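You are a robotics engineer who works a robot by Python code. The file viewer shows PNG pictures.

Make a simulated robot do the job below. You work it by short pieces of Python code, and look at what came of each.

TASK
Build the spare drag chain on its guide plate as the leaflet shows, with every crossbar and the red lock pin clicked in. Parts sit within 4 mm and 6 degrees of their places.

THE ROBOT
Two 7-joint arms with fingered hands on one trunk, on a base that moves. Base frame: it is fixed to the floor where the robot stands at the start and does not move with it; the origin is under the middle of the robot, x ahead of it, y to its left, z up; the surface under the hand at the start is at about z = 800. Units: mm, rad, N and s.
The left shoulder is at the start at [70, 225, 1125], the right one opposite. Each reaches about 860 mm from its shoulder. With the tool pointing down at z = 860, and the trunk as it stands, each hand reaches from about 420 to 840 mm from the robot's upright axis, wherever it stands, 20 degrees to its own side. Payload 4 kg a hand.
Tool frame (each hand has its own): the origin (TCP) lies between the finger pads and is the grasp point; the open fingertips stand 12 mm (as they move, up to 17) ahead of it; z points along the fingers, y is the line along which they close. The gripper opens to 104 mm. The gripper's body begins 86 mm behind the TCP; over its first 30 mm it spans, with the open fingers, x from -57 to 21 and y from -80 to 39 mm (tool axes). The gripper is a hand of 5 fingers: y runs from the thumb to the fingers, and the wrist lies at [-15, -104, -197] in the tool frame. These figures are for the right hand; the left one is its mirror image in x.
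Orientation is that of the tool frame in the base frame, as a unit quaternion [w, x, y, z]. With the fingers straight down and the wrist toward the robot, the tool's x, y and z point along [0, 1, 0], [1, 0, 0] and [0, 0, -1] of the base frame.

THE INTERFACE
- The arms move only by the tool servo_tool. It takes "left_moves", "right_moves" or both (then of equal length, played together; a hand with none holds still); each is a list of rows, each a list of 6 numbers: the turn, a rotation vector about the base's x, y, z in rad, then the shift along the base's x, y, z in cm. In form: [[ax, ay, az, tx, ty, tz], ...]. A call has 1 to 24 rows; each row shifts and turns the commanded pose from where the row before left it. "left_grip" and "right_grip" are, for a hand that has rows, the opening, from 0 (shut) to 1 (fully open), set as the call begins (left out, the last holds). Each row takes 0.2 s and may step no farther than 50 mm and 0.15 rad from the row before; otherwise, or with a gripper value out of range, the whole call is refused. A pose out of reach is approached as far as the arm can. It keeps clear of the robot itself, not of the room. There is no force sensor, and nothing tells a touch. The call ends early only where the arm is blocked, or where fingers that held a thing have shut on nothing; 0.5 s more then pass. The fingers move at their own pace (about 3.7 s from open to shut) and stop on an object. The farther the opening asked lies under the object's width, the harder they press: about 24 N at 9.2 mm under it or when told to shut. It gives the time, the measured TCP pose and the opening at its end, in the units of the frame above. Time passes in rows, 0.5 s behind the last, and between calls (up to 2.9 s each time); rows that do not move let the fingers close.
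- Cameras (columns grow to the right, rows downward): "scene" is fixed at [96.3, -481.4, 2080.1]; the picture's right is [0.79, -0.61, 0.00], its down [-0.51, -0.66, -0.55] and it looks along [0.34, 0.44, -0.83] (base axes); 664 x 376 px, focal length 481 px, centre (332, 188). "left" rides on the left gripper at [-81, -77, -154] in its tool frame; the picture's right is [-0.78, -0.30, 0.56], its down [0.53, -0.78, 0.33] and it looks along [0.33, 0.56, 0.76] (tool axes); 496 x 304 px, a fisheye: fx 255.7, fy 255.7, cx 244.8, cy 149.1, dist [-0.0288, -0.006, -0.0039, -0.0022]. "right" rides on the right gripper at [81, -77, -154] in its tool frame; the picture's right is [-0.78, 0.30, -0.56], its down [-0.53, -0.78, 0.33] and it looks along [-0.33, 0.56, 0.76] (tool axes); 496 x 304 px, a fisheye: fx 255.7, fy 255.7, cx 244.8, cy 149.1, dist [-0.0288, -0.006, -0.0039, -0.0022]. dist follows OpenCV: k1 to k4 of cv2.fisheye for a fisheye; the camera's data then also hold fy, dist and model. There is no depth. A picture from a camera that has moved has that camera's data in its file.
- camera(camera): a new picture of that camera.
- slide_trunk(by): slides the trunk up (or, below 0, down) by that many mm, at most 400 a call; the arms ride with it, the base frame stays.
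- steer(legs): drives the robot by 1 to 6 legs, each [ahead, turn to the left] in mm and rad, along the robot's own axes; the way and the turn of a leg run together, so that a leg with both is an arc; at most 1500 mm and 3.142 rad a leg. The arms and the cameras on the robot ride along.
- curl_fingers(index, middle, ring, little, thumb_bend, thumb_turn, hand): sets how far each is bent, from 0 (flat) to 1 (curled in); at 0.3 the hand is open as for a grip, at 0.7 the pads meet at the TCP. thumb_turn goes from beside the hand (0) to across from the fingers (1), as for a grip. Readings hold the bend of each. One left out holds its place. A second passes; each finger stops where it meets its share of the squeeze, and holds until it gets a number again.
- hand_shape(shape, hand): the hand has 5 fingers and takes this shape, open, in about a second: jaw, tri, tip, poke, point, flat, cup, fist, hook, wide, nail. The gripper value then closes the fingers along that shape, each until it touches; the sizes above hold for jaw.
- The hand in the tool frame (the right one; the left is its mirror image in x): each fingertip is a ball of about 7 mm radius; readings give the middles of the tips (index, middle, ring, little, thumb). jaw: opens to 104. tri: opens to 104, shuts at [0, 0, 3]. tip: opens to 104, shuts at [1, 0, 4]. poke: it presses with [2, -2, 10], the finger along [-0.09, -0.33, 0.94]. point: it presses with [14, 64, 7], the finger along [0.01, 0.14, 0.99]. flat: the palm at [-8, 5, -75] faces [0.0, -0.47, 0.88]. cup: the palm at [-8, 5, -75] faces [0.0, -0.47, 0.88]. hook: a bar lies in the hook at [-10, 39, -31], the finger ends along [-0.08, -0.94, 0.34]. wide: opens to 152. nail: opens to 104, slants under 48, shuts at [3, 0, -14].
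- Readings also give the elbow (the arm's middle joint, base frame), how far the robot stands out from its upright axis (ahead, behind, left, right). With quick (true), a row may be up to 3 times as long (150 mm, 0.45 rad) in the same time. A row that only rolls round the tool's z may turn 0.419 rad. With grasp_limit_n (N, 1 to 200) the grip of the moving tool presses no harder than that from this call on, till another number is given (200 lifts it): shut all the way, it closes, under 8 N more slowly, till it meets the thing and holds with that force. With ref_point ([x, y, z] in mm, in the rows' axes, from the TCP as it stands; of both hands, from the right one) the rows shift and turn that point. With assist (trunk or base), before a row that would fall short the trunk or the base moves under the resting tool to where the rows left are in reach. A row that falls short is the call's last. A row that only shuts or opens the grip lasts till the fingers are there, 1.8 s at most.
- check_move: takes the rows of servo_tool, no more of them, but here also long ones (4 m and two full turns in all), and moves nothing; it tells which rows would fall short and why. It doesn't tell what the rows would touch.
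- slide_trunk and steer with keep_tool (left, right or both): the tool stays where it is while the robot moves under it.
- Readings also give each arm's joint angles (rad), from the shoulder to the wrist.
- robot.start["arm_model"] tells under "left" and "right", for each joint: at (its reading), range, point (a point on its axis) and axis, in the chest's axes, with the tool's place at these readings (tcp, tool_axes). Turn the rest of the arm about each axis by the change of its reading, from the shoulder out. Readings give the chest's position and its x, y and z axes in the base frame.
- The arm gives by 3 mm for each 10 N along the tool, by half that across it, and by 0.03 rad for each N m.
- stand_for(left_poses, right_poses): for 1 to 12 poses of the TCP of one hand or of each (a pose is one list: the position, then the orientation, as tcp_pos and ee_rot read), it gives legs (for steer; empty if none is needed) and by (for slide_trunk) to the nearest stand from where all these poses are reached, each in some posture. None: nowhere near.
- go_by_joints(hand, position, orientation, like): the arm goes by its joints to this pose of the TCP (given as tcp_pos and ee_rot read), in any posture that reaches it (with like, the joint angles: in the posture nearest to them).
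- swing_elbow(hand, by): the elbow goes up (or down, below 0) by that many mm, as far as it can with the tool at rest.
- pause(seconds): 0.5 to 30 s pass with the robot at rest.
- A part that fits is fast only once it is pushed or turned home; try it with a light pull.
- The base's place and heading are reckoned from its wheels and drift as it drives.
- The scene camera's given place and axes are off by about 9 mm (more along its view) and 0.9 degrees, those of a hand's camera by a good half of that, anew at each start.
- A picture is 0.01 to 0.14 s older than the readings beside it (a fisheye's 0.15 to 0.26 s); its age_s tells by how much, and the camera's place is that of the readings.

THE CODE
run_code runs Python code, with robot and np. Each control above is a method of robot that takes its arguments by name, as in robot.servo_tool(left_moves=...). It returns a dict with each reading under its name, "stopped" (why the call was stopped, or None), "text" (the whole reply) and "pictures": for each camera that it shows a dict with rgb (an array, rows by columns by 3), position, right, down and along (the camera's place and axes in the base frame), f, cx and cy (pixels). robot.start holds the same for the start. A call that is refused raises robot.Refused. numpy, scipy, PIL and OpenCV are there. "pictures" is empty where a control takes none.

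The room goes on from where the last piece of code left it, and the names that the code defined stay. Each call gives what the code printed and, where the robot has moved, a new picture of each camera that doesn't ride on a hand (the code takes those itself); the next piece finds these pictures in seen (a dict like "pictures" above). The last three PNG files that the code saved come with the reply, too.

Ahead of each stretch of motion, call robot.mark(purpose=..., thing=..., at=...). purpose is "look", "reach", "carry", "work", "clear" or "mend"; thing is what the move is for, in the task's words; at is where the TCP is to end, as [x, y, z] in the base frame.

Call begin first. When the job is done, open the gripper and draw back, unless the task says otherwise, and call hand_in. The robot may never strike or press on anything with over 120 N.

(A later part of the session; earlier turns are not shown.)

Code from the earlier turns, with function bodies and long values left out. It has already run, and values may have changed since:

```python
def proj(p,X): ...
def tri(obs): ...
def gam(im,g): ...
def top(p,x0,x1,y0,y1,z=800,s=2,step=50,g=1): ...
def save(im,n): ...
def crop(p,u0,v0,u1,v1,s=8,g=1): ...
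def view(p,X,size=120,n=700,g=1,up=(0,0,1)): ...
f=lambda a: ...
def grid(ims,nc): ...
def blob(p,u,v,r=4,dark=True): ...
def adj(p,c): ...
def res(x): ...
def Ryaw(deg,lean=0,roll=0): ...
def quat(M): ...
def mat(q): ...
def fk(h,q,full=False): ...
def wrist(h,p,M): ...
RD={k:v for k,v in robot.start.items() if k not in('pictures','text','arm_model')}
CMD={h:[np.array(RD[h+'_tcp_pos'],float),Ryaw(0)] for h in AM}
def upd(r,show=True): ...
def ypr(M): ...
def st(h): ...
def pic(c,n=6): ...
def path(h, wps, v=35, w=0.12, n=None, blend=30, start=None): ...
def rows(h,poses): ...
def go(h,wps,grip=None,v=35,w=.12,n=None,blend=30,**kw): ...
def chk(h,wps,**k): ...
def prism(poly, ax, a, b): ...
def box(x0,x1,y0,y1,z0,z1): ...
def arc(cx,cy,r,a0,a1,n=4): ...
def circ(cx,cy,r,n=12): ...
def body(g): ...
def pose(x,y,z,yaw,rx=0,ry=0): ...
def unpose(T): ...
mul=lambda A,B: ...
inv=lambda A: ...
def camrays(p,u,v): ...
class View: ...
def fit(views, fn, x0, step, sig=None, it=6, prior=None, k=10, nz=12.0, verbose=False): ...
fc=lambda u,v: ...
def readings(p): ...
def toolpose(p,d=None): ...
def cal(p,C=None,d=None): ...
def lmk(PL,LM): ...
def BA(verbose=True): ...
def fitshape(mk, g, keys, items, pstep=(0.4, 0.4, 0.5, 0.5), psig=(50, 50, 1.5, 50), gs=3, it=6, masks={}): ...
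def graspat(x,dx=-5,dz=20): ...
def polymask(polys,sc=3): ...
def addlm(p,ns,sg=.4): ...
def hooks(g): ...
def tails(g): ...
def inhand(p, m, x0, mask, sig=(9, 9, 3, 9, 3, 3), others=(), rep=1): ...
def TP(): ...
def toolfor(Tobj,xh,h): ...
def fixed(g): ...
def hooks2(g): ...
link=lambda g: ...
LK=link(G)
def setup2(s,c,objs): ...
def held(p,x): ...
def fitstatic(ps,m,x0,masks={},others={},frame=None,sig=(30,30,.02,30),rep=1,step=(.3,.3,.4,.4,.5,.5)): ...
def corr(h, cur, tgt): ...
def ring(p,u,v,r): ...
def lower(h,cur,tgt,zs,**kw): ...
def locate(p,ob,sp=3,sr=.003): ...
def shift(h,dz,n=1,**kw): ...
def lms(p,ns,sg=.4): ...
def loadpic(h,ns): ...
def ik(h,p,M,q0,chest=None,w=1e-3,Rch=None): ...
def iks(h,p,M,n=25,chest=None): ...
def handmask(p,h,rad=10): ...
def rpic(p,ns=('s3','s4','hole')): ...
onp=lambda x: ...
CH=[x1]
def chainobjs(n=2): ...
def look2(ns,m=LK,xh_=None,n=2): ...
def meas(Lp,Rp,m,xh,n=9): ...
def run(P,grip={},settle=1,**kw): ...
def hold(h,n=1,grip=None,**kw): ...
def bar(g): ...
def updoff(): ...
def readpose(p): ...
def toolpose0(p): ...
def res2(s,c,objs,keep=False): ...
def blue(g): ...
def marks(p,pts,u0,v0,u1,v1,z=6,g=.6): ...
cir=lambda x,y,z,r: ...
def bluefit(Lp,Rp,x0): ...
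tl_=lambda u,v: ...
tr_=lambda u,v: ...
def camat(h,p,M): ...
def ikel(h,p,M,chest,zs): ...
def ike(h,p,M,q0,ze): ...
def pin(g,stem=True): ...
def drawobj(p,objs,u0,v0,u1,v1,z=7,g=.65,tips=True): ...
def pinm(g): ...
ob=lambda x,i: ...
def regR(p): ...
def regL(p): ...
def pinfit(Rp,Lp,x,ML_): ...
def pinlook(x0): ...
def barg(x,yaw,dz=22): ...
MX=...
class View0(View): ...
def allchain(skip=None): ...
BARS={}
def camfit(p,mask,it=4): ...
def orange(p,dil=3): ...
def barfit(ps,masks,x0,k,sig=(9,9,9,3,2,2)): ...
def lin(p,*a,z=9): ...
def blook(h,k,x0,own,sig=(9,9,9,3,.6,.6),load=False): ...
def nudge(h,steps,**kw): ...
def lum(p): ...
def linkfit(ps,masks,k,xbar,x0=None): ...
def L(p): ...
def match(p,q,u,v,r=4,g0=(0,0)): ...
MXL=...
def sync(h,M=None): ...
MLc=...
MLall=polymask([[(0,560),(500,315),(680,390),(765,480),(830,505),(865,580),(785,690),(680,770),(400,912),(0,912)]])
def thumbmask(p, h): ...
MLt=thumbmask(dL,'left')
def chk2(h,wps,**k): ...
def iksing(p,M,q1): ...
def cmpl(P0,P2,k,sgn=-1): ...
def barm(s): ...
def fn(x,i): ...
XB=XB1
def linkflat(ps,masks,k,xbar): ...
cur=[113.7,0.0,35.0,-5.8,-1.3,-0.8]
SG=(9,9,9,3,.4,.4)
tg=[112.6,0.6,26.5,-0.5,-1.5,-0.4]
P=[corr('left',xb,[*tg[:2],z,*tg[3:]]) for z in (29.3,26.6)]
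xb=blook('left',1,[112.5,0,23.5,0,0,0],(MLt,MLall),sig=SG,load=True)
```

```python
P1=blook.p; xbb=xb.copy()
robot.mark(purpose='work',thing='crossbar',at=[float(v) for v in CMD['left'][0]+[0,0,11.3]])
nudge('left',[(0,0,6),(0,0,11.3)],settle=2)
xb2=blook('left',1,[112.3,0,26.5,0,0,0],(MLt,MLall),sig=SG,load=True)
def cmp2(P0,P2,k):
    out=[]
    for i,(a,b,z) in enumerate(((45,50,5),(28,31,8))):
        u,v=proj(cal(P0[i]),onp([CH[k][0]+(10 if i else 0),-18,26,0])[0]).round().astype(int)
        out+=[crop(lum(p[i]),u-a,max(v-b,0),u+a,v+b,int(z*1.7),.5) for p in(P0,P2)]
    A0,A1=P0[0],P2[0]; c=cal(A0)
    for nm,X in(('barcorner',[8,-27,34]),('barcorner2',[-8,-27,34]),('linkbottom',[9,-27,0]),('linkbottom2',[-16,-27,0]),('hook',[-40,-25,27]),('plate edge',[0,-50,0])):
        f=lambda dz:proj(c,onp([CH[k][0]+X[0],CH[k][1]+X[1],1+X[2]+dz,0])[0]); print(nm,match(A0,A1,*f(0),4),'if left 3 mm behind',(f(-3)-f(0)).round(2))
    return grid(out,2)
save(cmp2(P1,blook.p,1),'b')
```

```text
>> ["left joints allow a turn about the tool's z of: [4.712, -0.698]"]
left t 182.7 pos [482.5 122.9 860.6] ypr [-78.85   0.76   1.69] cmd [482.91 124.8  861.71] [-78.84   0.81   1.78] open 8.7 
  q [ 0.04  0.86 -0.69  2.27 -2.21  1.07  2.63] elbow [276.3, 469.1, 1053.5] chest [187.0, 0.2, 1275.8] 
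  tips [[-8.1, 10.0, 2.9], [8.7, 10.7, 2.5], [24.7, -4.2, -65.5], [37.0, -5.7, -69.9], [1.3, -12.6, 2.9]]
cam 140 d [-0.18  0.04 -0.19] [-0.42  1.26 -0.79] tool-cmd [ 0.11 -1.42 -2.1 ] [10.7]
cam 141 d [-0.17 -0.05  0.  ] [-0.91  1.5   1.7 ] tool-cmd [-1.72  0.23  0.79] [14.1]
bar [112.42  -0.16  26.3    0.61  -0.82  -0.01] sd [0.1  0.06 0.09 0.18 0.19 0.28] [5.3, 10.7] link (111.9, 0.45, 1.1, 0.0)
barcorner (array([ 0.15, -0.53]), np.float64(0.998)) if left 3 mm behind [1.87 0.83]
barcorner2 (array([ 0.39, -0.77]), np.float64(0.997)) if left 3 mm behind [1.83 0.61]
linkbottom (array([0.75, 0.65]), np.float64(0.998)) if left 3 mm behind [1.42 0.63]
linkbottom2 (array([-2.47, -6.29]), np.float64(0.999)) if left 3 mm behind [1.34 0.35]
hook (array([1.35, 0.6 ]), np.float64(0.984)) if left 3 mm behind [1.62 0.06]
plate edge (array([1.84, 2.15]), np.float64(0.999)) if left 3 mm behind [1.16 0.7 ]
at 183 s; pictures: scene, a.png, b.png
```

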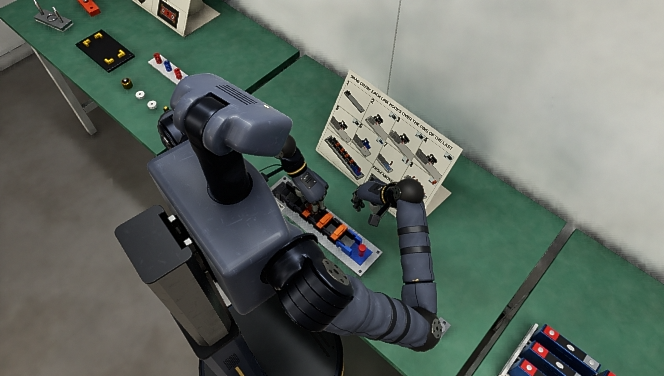

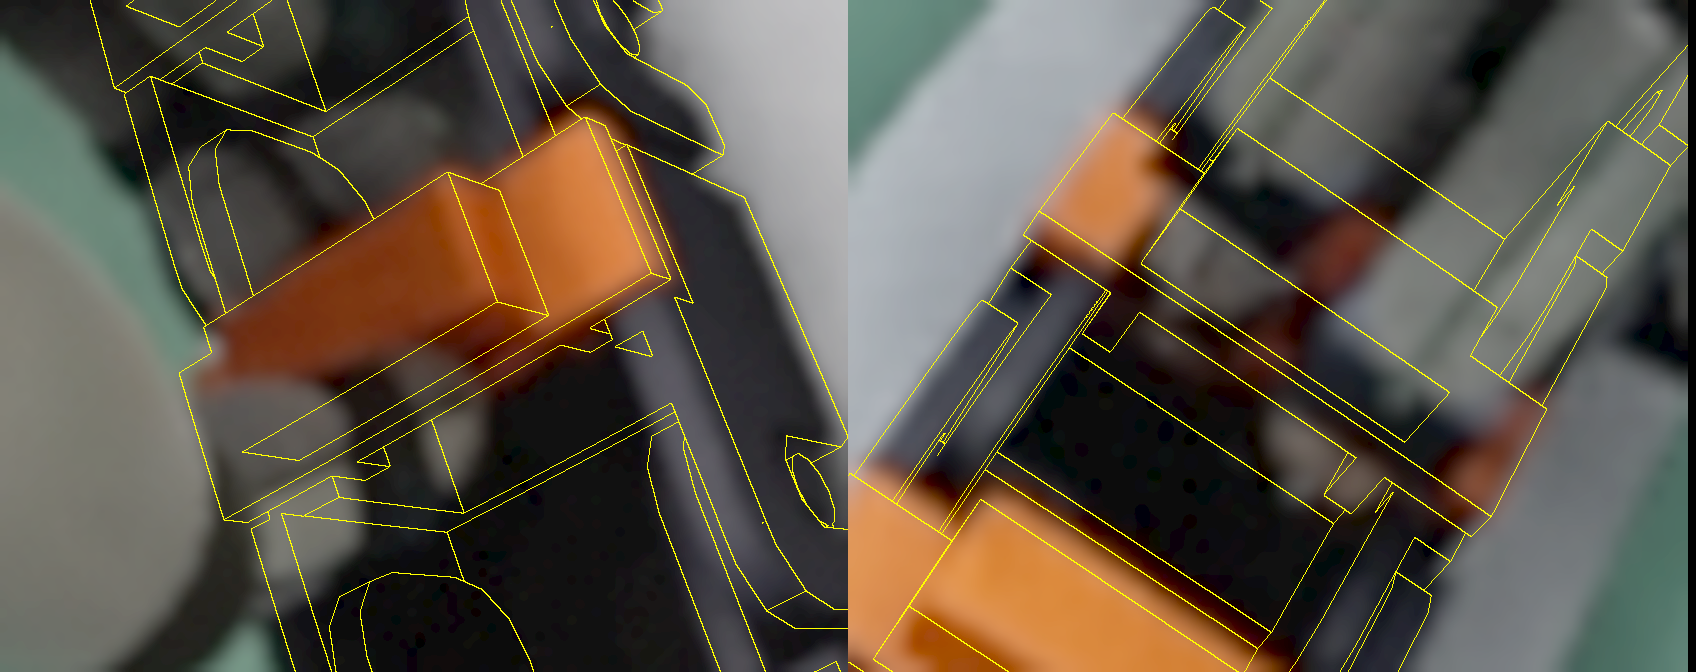

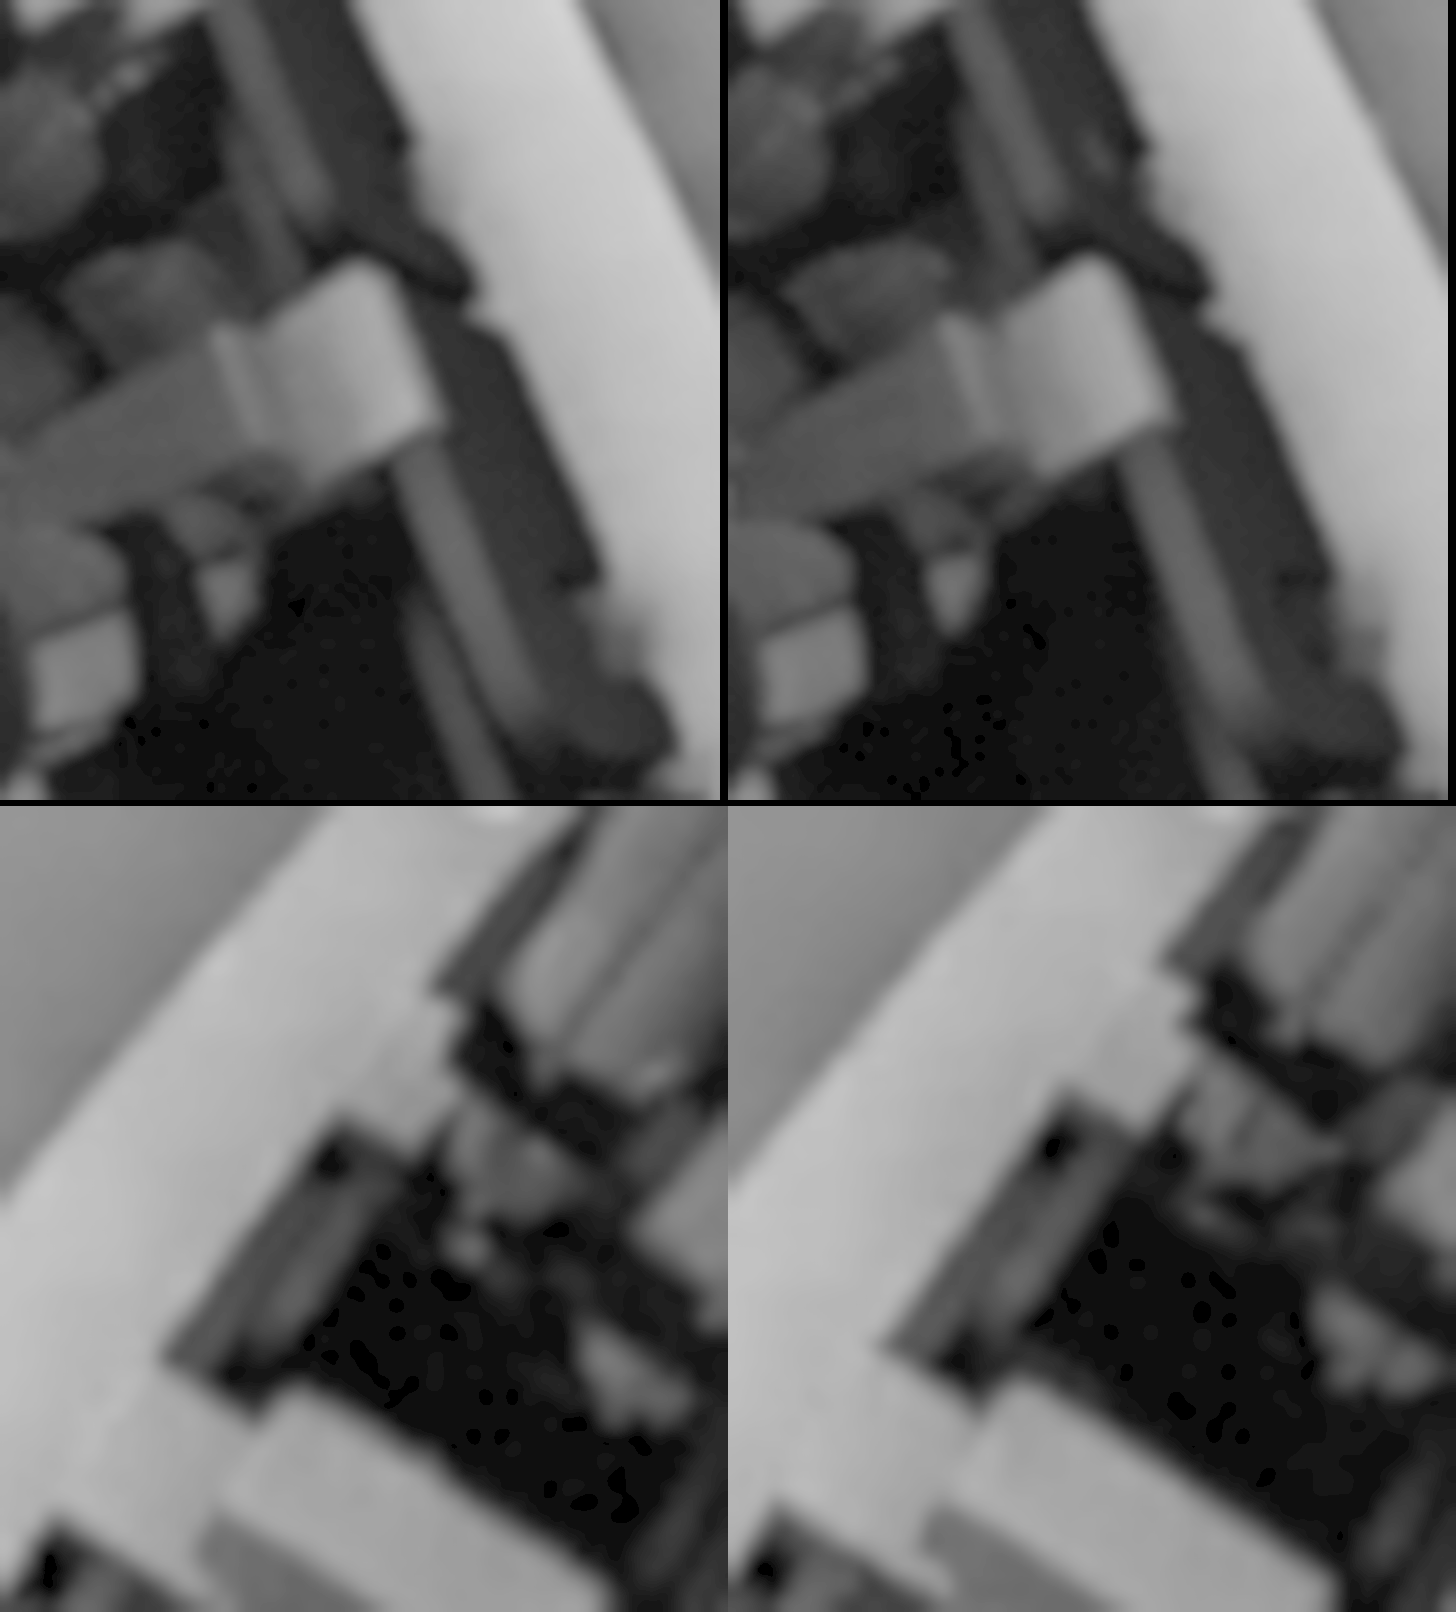

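```python
robot.mark(purpose='work',thing='crossbar',at=[float(v) for v in CMD['left'][0]+[0,0,-5]])
nudge('left',[(0,0,-3.5),(0,0,-7)],settle=1)
robot.mark(purpose='clear',thing='crossbar',at=[float(v) for v in CMD['left'][0]+[0,0,2]])
run({'left':[(CMD['left'][0]+[0,0,2],CMD['left'][1])]*3},{'left':0.3},settle=1)
BARS[1]=[112.3,0.2,23.2,0,-.5,0]; CH[1]=(112.3,.35,1.1,-.2)
hX=(np.array([348.3,259.2,848]),Ryaw(-140.4))
WL=[(CMD['left'][0]+[0,0,42],None),(hX[0]+[8,-8,35],Ryaw(-135)),hX]
t=chk2('left',WL+[(hX[0]-[0,0,28],None)],blend=20); print(t)
if RD['left_opening']>20 and t.startswith('every'):
    robot.mark(purpose='reach',thing='crossbar',at=[348.3,259.2,822])
    go('left',WL,settle=2,blend=20)
    pL=pic('left'); x1=fitstatic([pL],XB,[349,259.6,800.3,39.5],{pL['id']:MXL},rep=2); save(fitstatic.show(),'a'); print(toolpose(pL)[0]-CMD['left'][0])
    B=pic('right'); save(grid([crop(p,0,0,496,304,2,.6) for p in (pL,B)],2),'b')
```

```text
>> ["left joints allow a turn about the tool's z of: [4.712, -0.698]"]
left t 183.4 pos [483.1 125.2 857.5] ypr [-78.86   0.38   1.99] cmd [482.91 124.8  854.71] [-78.84   0.81   1.78] open 9.0 
  q [ 0.04  0.86 -0.69  2.27 -2.21  1.05  2.62] elbow [279.3, 468.2, 1050.6] chest [184.9, 1.0, 1274.5] 
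  tips [[-8.1, 10.0, 2.9], [8.7, 10.7, 2.5], [24.7, -4.2, -65.5], [37.0, -5.7, -69.9], [0.9, -14.1, 2.8]]
>> ["left joints allow a turn about the tool's z of: [4.712, -0.698]"]
left t 184.7 pos [482.7 123.7 857.1] ypr [-78.97   0.63   1.79] cmd [482.91 124.8  856.71] [-78.84   0.81   1.78] open 31.4 
  q [ 0.04  0.86 -0.69  2.26 -2.21  1.06  2.62] elbow [279.1, 469.3, 1050.1] chest [185.8, 1.1, 1274.0] 
  tips [[-9.3, 21.6, 4.2], [8.6, 21.8, 4.2], [24.2, -7.4, -60.2], [37.0, -7.8, -64.8], [0.6, -24.3, 2.9]]
every row is in reach
>> ["left joints allow a turn about the tool's z of: [2.618, -0.873]"]
left t 187.6 pos [346.9 259.8 847.7] ypr [-140.41    0.1     0.21] cmd [348.3 259.2 848. ] [-140.4   -0.     0. ] open 32.6 
  q [-0.04  1.29 -0.77  2.27 -1.67  1.23  1.4 ] elbow [264.5, 537.7, 1170.7] chest [185.4, 0.5, 1275.8] 
  tips [[-9.3, 21.6, 4.2], [8.9, 22.3, 4.1], [25.3, -7.1, -56.5], [37.4, -8.4, -62.5], [0.6, -24.3, 2.9]]
static [142] [348.72 260.07 800.3   38.93] [5.0]
[-0.5  -0.07 -0.6 ]
at 188 s; pictures: scene, a.png, b.png
```

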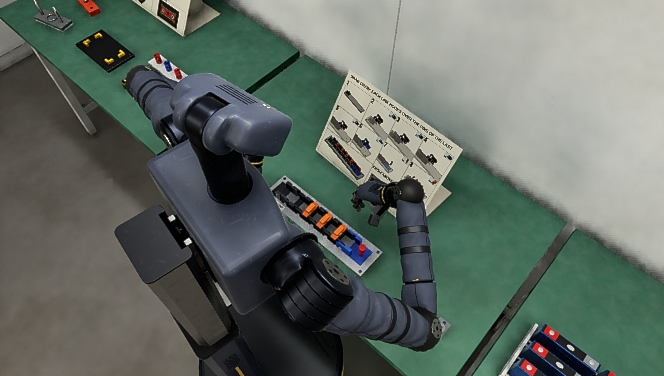

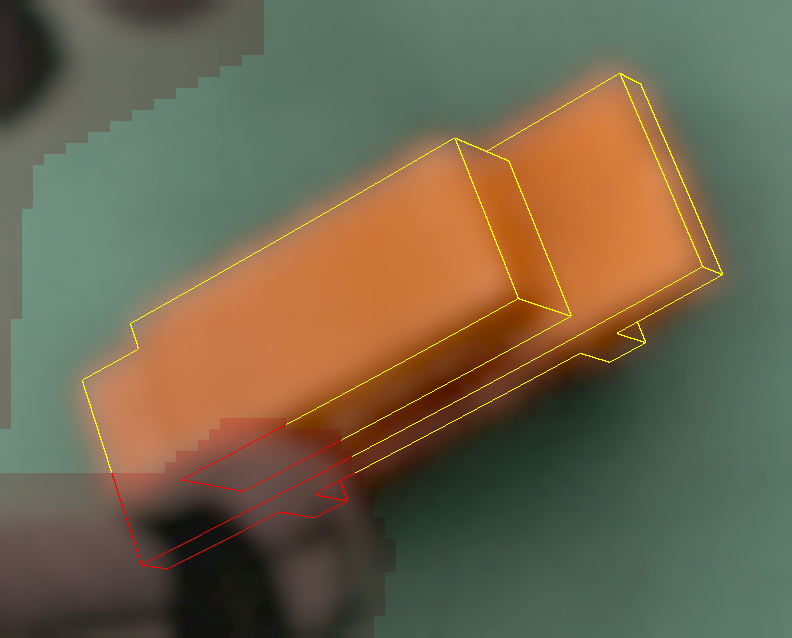

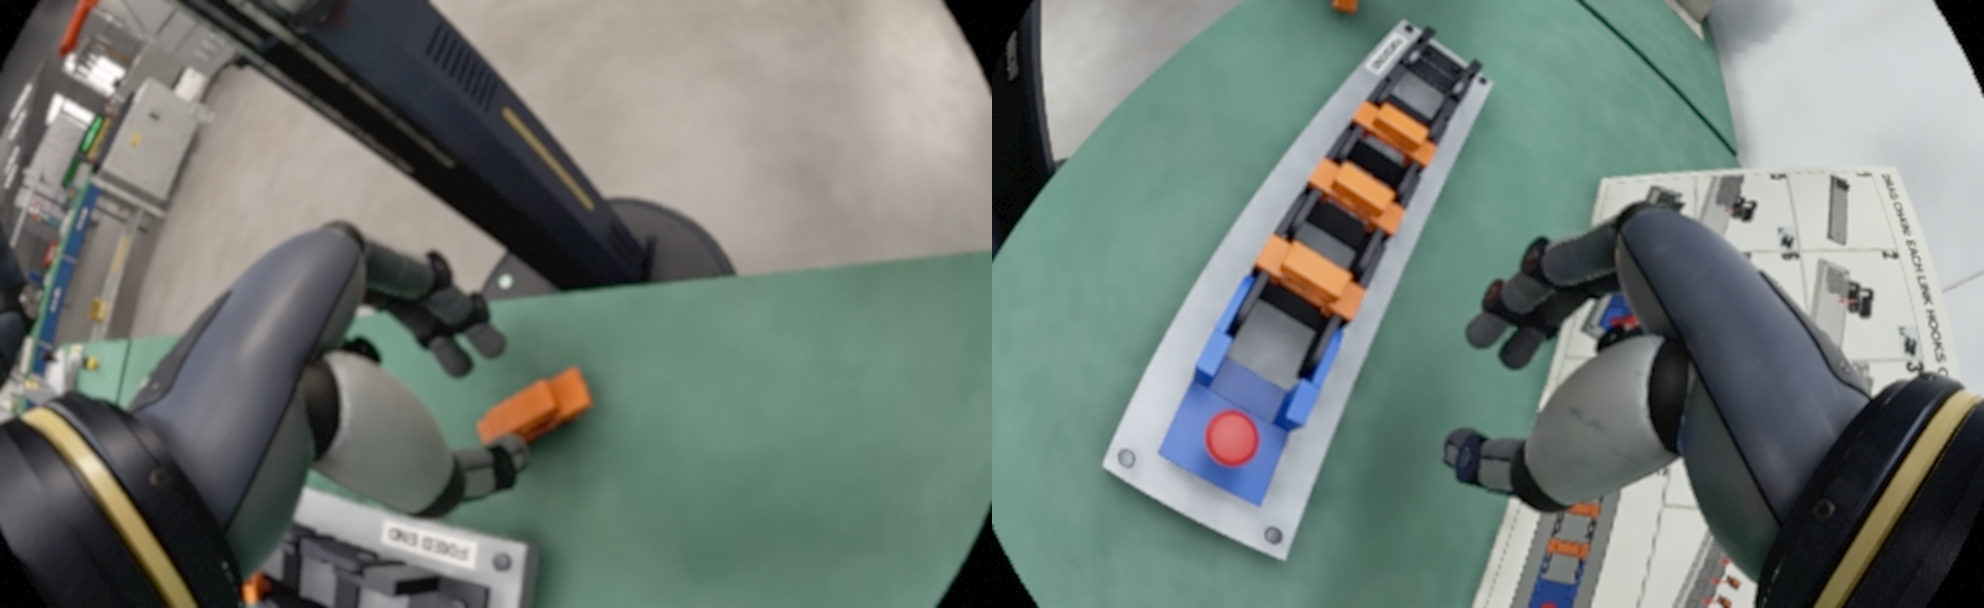

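```python
B['T0']=blook.ref['right']['T0']; B['d']=blook.ref['right']['d'].copy(); camfit(B,MX|orange(B),it=3); B3=B
for k in(1,2,3): fitstatic([B],XB,BARS[k][:4],others={B['id']:allchain()[:7]},frame=TP(),sig=(3,3,.02,3))
for k in range(4): fitstatic([B],LK,CH[k],others={B['id']:allchain(skip=k)},frame=TP(),sig=(3,3,.02,3))
gX=(np.array([348.45,259.5,822.1]),Ryaw(-140.9))
go('left',[(gX[0]+[0,0,12],gX[1]),gX],n=3,blend=5,settle=1)
if abs(RD['left_tcp_pos'][2]-822)<2.5:
    hold('left',1,0,grasp_limit_n=20)
    cL=pic('left'); xl=inhand(cL,XB,[0,-1,-21.5,92,0,0],MLt,sig=(9,9,.2,9,.3,.3),rep=2); save(inhand.im,'a')
    gL1=toolfor(onp([55.8,.6,36,0]),[*xl[:3],(xl[3]+91)/2,0,0],'left')
    WL=[(gX[0]+[0,0,30],None),(gX[0]+[25,-15,72],Ryaw(-128)),(gL1[0]+[0,0,26],gL1[1]),(gL1[0]+[0,0,5],None)]
    print(gL1[0],chk2('left',WL+[(gL1[0]-[0,0,22],None)],blend=20))
```

```text
cam 143 d [-0.16 -0.01 -0.04] [-0.61  1.61  1.59] tool-cmd [-1.42  0.34  0.68] [14.7]
static [143] [110.32   0.39  23.18   1.1 ] [26.3]
static [143] [166.32   0.94  23.   180.08] [26.1]
static [143] [222.81   1.07  23.   180.14] [24.6]
static [143] [54.46  0.21  0.85  0.88] [17.1]
static [143] [112.36   0.56   1.11   1.41] [17.0]
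static [143] [167.33   1.08   1.11   0.79] [17.0]
static [143] [223.21   1.     1.17  -0.07] [16.9]
>> ["left joints allow a turn about the tool's z of: [2.793, -1.047]"]
left t 188.7 pos [347.1 258.5 820.9] ypr [-140.93    0.1     0.21] cmd [348.45 259.5  822.1 ] [-140.9   -0.     0. ] open 32.6 
  q [-0.05  1.23 -0.8   2.2  -1.72  1.23  1.36] elbow [261.1, 536.2, 1149.0] chest [185.3, 0.5, 1275.8] 
  tips [[-9.3, 21.6, 4.2], [8.9, 22.3, 4.1], [25.3, -7.1, -56.5], [37.4, -8.4, -62.5], [0.6, -24.3, 2.9]]
>> ["left joints allow a turn about the tool's z of: [2.793, -1.047]"]
left t 190.4 pos [347.3 258.2 821.3] ypr [-140.93    0.04    0.36] cmd [348.45 259.5  822.1 ] [-140.9   -0.     0. ] open 8.2 
  q [-0.05  1.23 -0.8   2.2  -1.72  1.23  1.36] elbow [261.1, 536.2, 1149.0] chest [185.4, 0.4, 1275.8] 
  tips [[-8.0, 9.1, 4.3], [8.5, 10.3, 3.7], [25.9, -7.5, -60.3], [36.1, -6.9, -65.8], [0.2, -13.2, 2.2]]
inhand 144 [  0.29  -1.25 -21.63  92.     0.24   1.26] sd [0.12 0.15 0.19 0.29 0.27 0.25] [4.8]
[473.91 180.22 870.61] every row is in reach
at 190 s; pictures: scene, a.png
```

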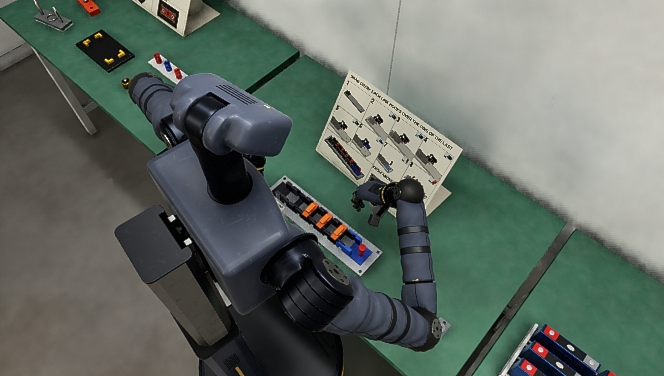

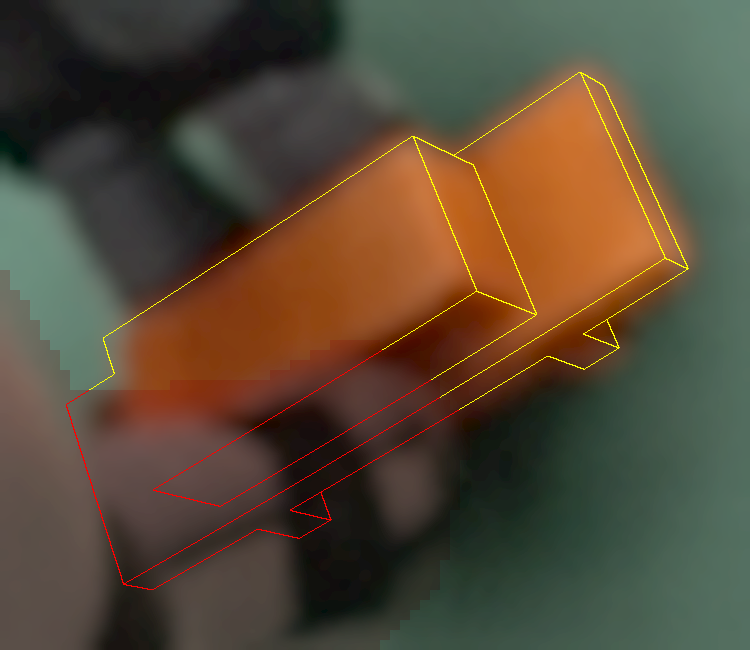

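```python
robot.mark(purpose='carry',thing='crossbar',at=[float(v) for v in gL1[0]])
r=run({'left':path('left',WL,blend=20)+[gL1]},settle=2)
xb=blook('left',0,[56,.4,36,0,0,0],(MLt,MLall),sig=SG)
xb=blook('left',0,[*xb[:4],0,0],(MLt,MLall),sig=SG)
ms=[MLc,handmask(blook.p[1],'left',8)]
for i in(0,1): linkflat([blook.p[i]],[ms[i]],0,xb)
save(barfit.raw,'b'); save(grid([crop(p,0,0,496,304,2,.6) for p in blook.p],2),'c')
```

```text
>> ["left joints allow a turn about the tool's z of: [4.538, -0.873]"]
left t 193.5 pos [473.8 180.  871.9] ypr [-81.17   0.1    0.24] cmd [473.91 180.22 870.61] [-81.23  -0.     0.  ] open 7.2 
  q [ 0.01  1.12 -0.65  2.27 -1.94  0.9   2.48] elbow [272.8, 516.8, 1122.4] chest [185.4, 0.5, 1275.8] 
  tips [[-9.2, 10.1, 3.7], [6.9, 9.6, 4.5], [24.9, -5.9, -64.5], [36.9, -6.5, -69.6], [0.2, -13.2, 2.2]]
cam 145 d [-0.05 -0.    0.04] [-0.73  1.12 -0.68] tool-cmd [-0.92  0.19 -0.06] [13.1]
cam 146 d [-0.08  0.02  0.01] [-0.69  1.46  1.79] tool-cmd [-1.51  0.19  0.88] [14.5]
bar [53.94 -1.63 37.22 -1.83 -1.34  0.71] sd [0.1  0.05 0.08 0.17 0.18 0.27] [4.4, 11.7] link [55.41  0.85  0.85 -0.03]
cam 147 d [-0.08  0.01  0.05] [-0.72  1.16 -0.78] tool-cmd [-0.9   0.23 -0.16] [13.6]
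cam 148 d [-0.09  0.01 -0.  ] [-0.68  1.49  1.58] tool-cmd [-1.5   0.22  0.67] [14.0]
bar [53.67 -1.66 37.14 -1.55 -1.55  1.01] sd [0.09 0.05 0.08 0.17 0.19 0.25] [4.6, 11.4] link [55.41  0.85  0.85 -0.03]
linkflat [56.56 -0.61  0.89 -1.16] [16.1]
linkflat [54.17 -0.69  0.85 -0.53] [16.8]
at 194 s; pictures: scene, a.png, b.png, c.png
```

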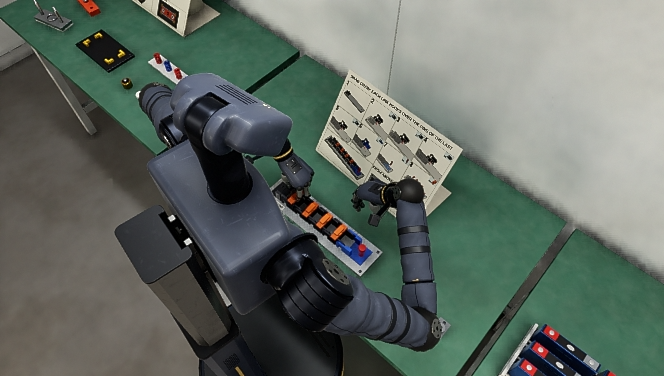

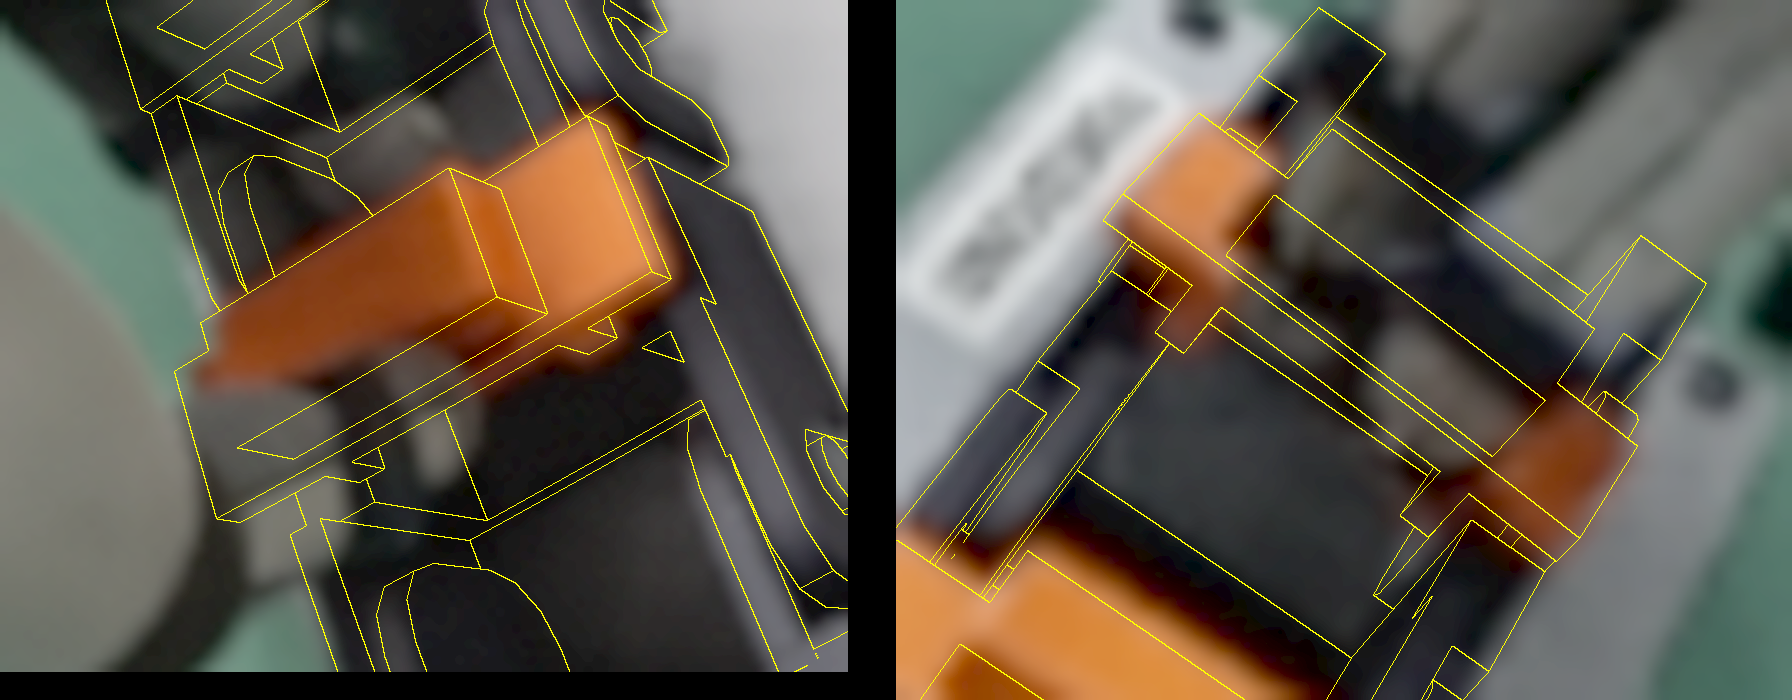

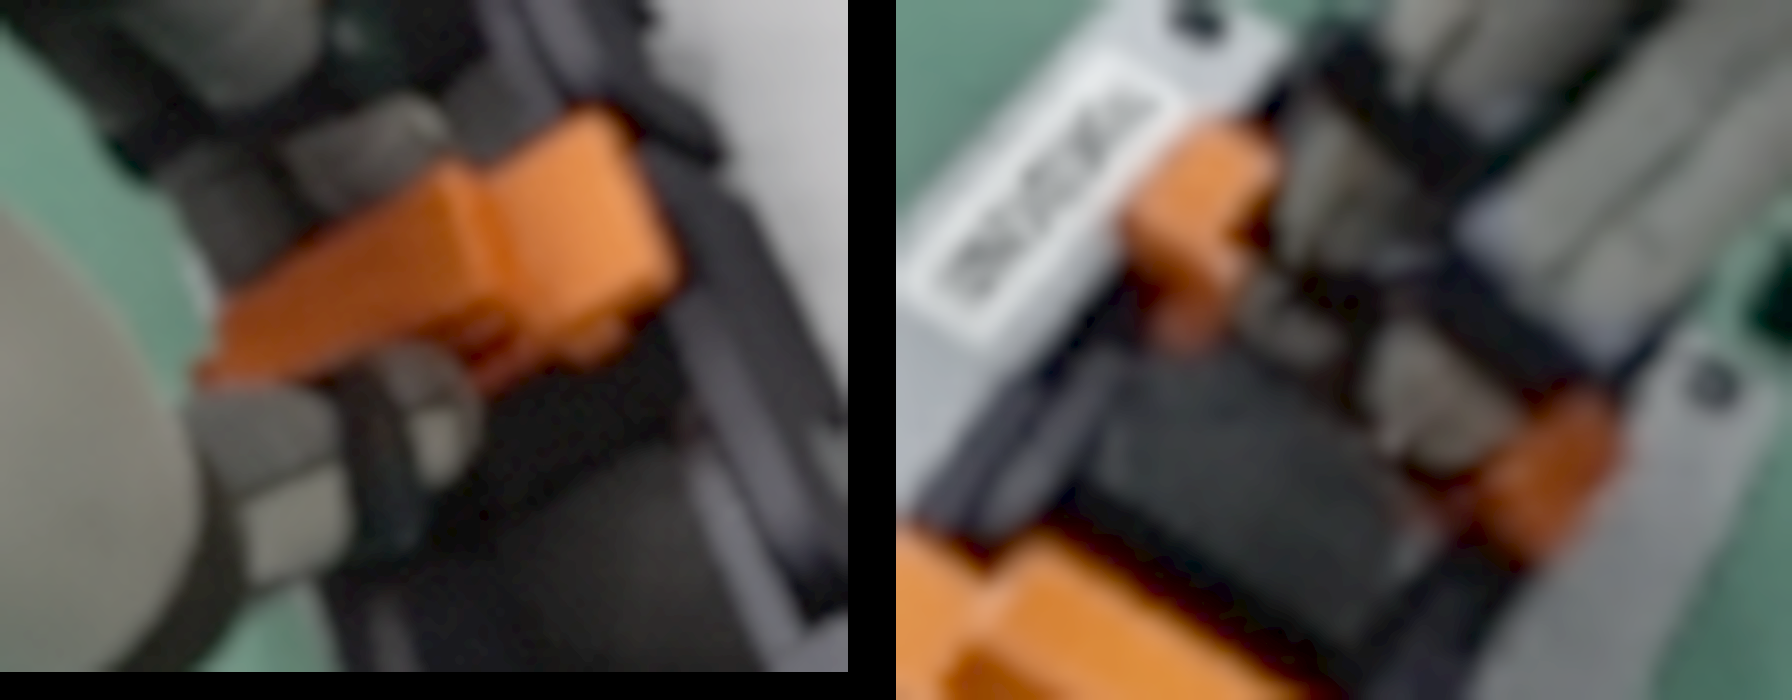

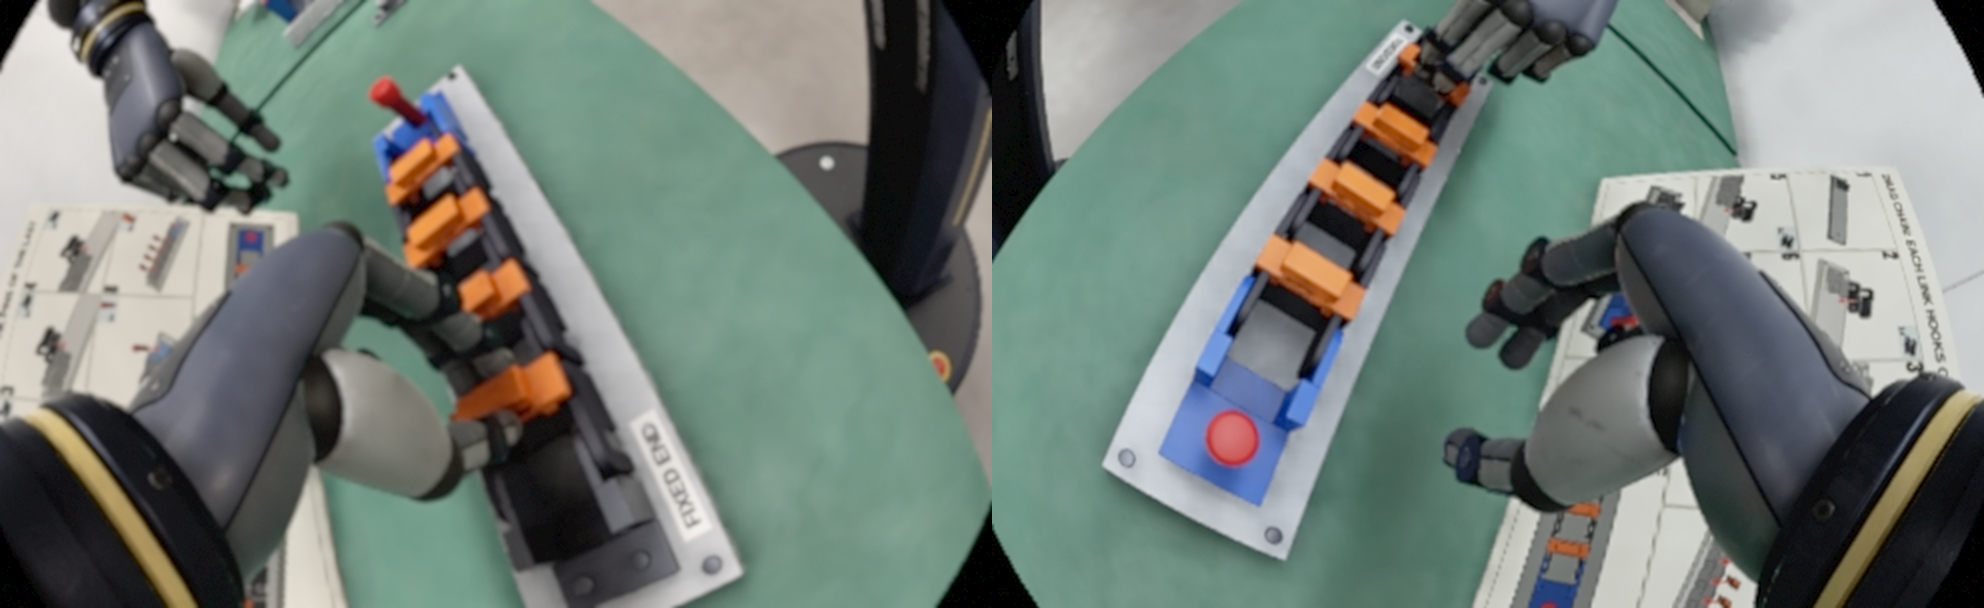

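```python
CH[0]=(55.8,-0.1,0.9,0.0)
cur=[53.8,-1.5,37.1,-1.6,-1.2,0.5]; tg=[56.1,-0.15,31,0,-0.4,0]
P=[corr('left',cur,[*tg[:2],z,*tg[3:]]) for z in (34,30.8)]
robot.mark(purpose='carry',thing='crossbar',at=[float(v) for v in P[-1][0]])
run({'left':P},settle=2)
xb=blook('left',0,[*tg[:4],0,0],(MLt,MLall),sig=SG)
ms=[MLc,handmask(blook.p[1],'left',8)]
for i in(0,1): linkflat([blook.p[i]],[ms[i]],0,xb)
save(barfit.raw,'b')
```

```text
>> ["left joints allow a turn about the tool's z of: [4.538, -0.873]"]
left t 194.4 pos [475.2 179.1 864.2] ypr [-79.79  -0.52   0.64] cmd [475.41 178.4  864.37] [-79.64  -0.5    0.8 ] open 7.0 
  q [-0.01  1.1  -0.65  2.26 -1.98  0.87  2.49] elbow [266.2, 517.8, 1118.3] chest [185.5, 0.6, 1275.8] 
  tips [[-9.2, 10.1, 3.7], [6.3, 9.6, 4.6], [24.9, -5.9, -64.5], [36.9, -6.5, -69.6], [-0.6, -12.4, 3.6]]
cam 149 d [-0.1  -0.11 -0.05] [-0.41  0.23 -1.3 ] tool-cmd [-0.52 -0.35 -1.34] [14.0]
cam 150 d [-0.12  0.01  0.01] [-0.61  1.49  1.45] tool-cmd [-1.42  0.23  0.54] [14.3]
bar [56.9  -1.08 30.3  -1.77 -0.95 -0.08] sd [0.09 0.05 0.08 0.17 0.18 0.24] [4.7, 13.5] link (55.8, -0.1, 0.9, 0.0)
linkflat [57.01 -0.79  0.9  -1.33] [17.0]
linkflat [55.21 -0.97  0.9  -0.05] [17.0]
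at 194 s; pictures: scene, a.png, b.png
```

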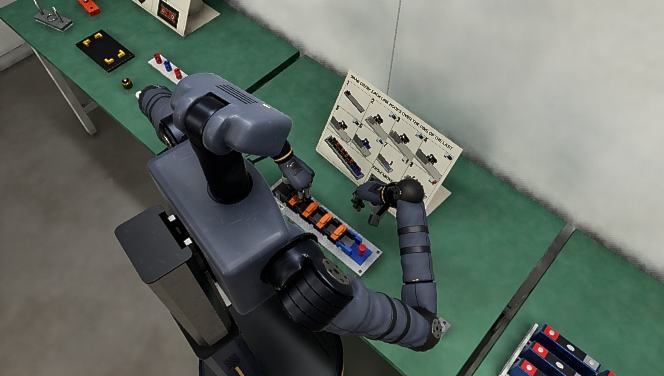

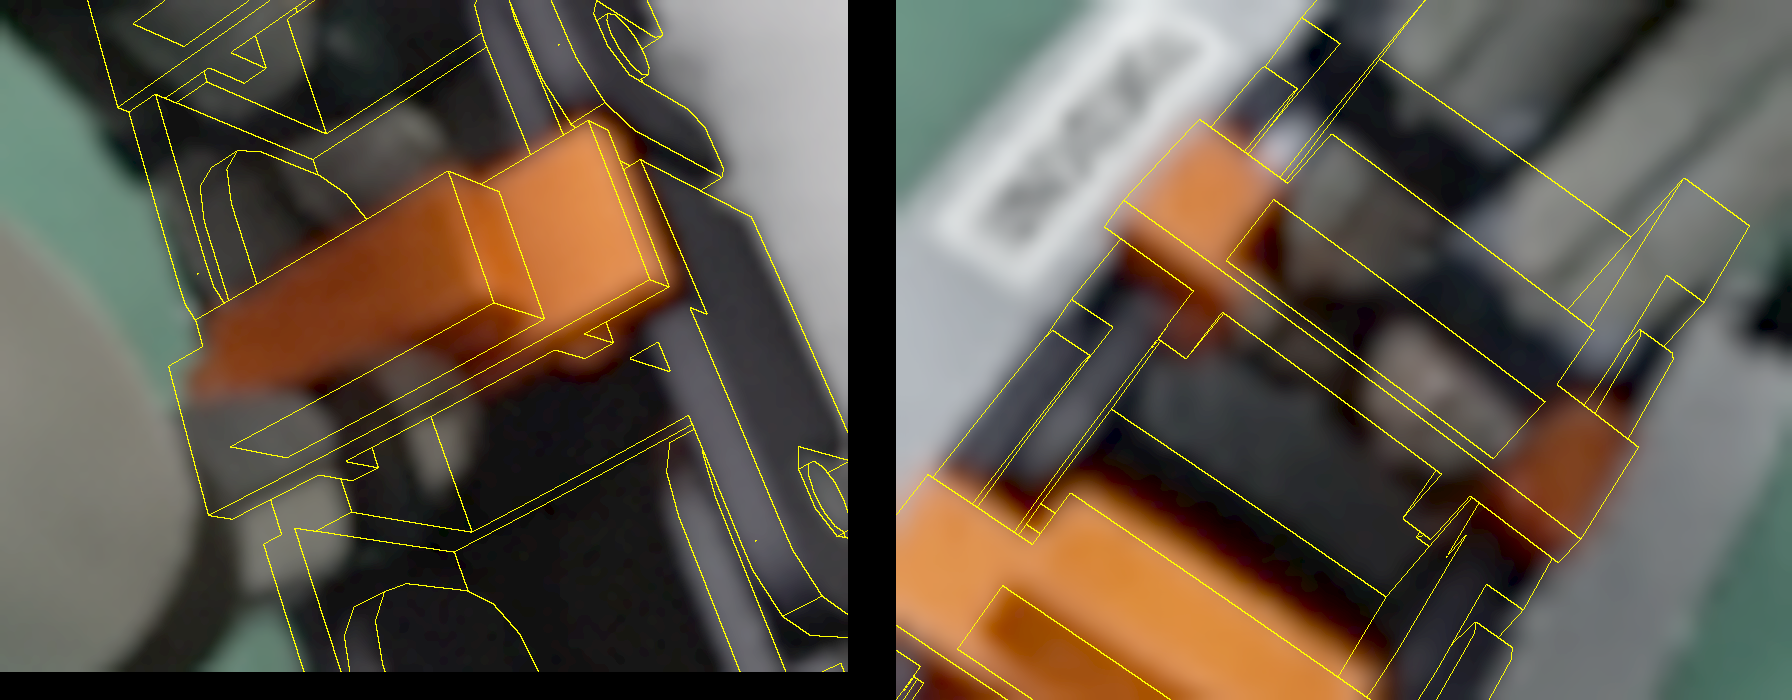

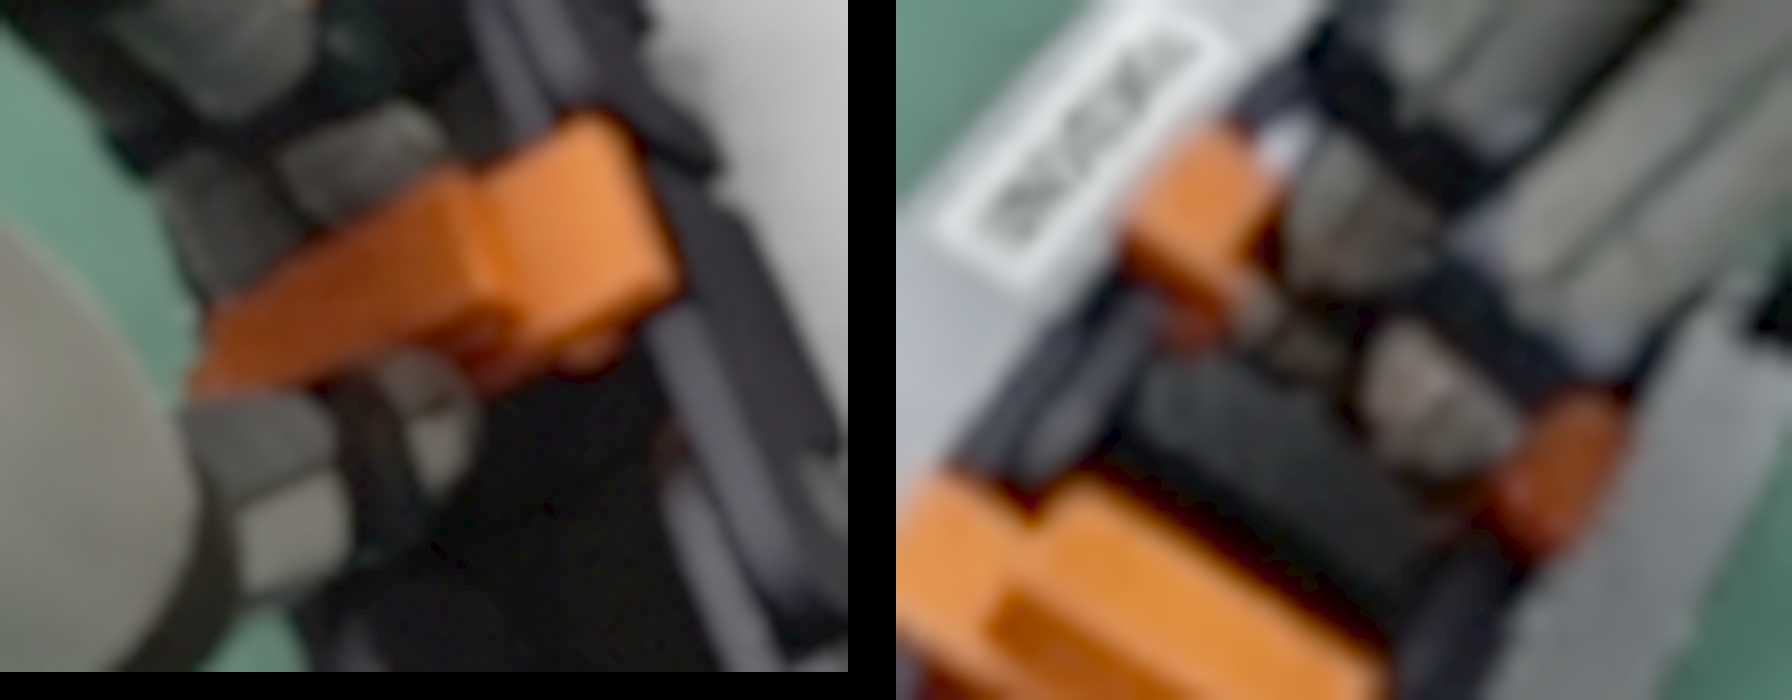

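```python
CH[0]=(56.0,-0.6,0.9,0.0)
tg=[56.5,-0.65,26.5,-0.3,-0.6,0]
P=[corr('left',xb,[*tg[:2],z,*tg[3:]]) for z in (28.8,26.4)]
robot.mark(purpose='carry',thing='crossbar',at=[float(v) for v in P[-1][0]])
run({'left':P},settle=2)
xb=blook('left',0,[*tg[:4],0,0],(MLt,MLall),sig=SG)
ms=[MLc,handmask(blook.p[1],'left',8)]
for i in(0,1): linkflat([blook.p[i]],[ms[i]],0,xb)
save(barfit.raw,'b')
```

```text
>> ["left joints allow a turn about the tool's z of: [4.538, -0.873]"]
left t 195.3 pos [475.3 180.5 859.2] ypr [-78.29  -0.12   1.14] cmd [475.68 178.91 860.49] [-78.17  -0.43   1.15] open 7.1 
  q [-0.03  1.1  -0.64  2.26 -2.01  0.86  2.52] elbow [261.4, 515.1, 1113.8] chest [185.4, 0.6, 1275.8] 
  tips [[-9.2, 10.1, 3.7], [6.3, 9.6, 3.1], [24.9, -5.9, -64.5], [36.9, -6.5, -69.6], [-0.9, -13.9, 3.5]]
cam 151 d [-0.19 -0.05 -0.08] [-0.33  0.03 -0.35] tool-cmd [-0.17  0.16 -1.28] [13.8]
cam 152 d [-0.12 -0.04  0.02] [-0.66  1.55  1.57] tool-cmd [-1.48  0.28  0.66] [14.3]
bar [56.21 -0.1  25.89 -0.84 -1.05  0.25] sd [0.1  0.06 0.08 0.18 0.18 0.25] [5.1, 11.0] link (56.0, -0.6, 0.9, 0.0)
linkflat [56.88  0.32  0.93  0.16] [16.3]
linkflat [55.56 -0.77  0.92 -0.33] [17.5]
at 195 s; pictures: scene, a.png, b.png
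```

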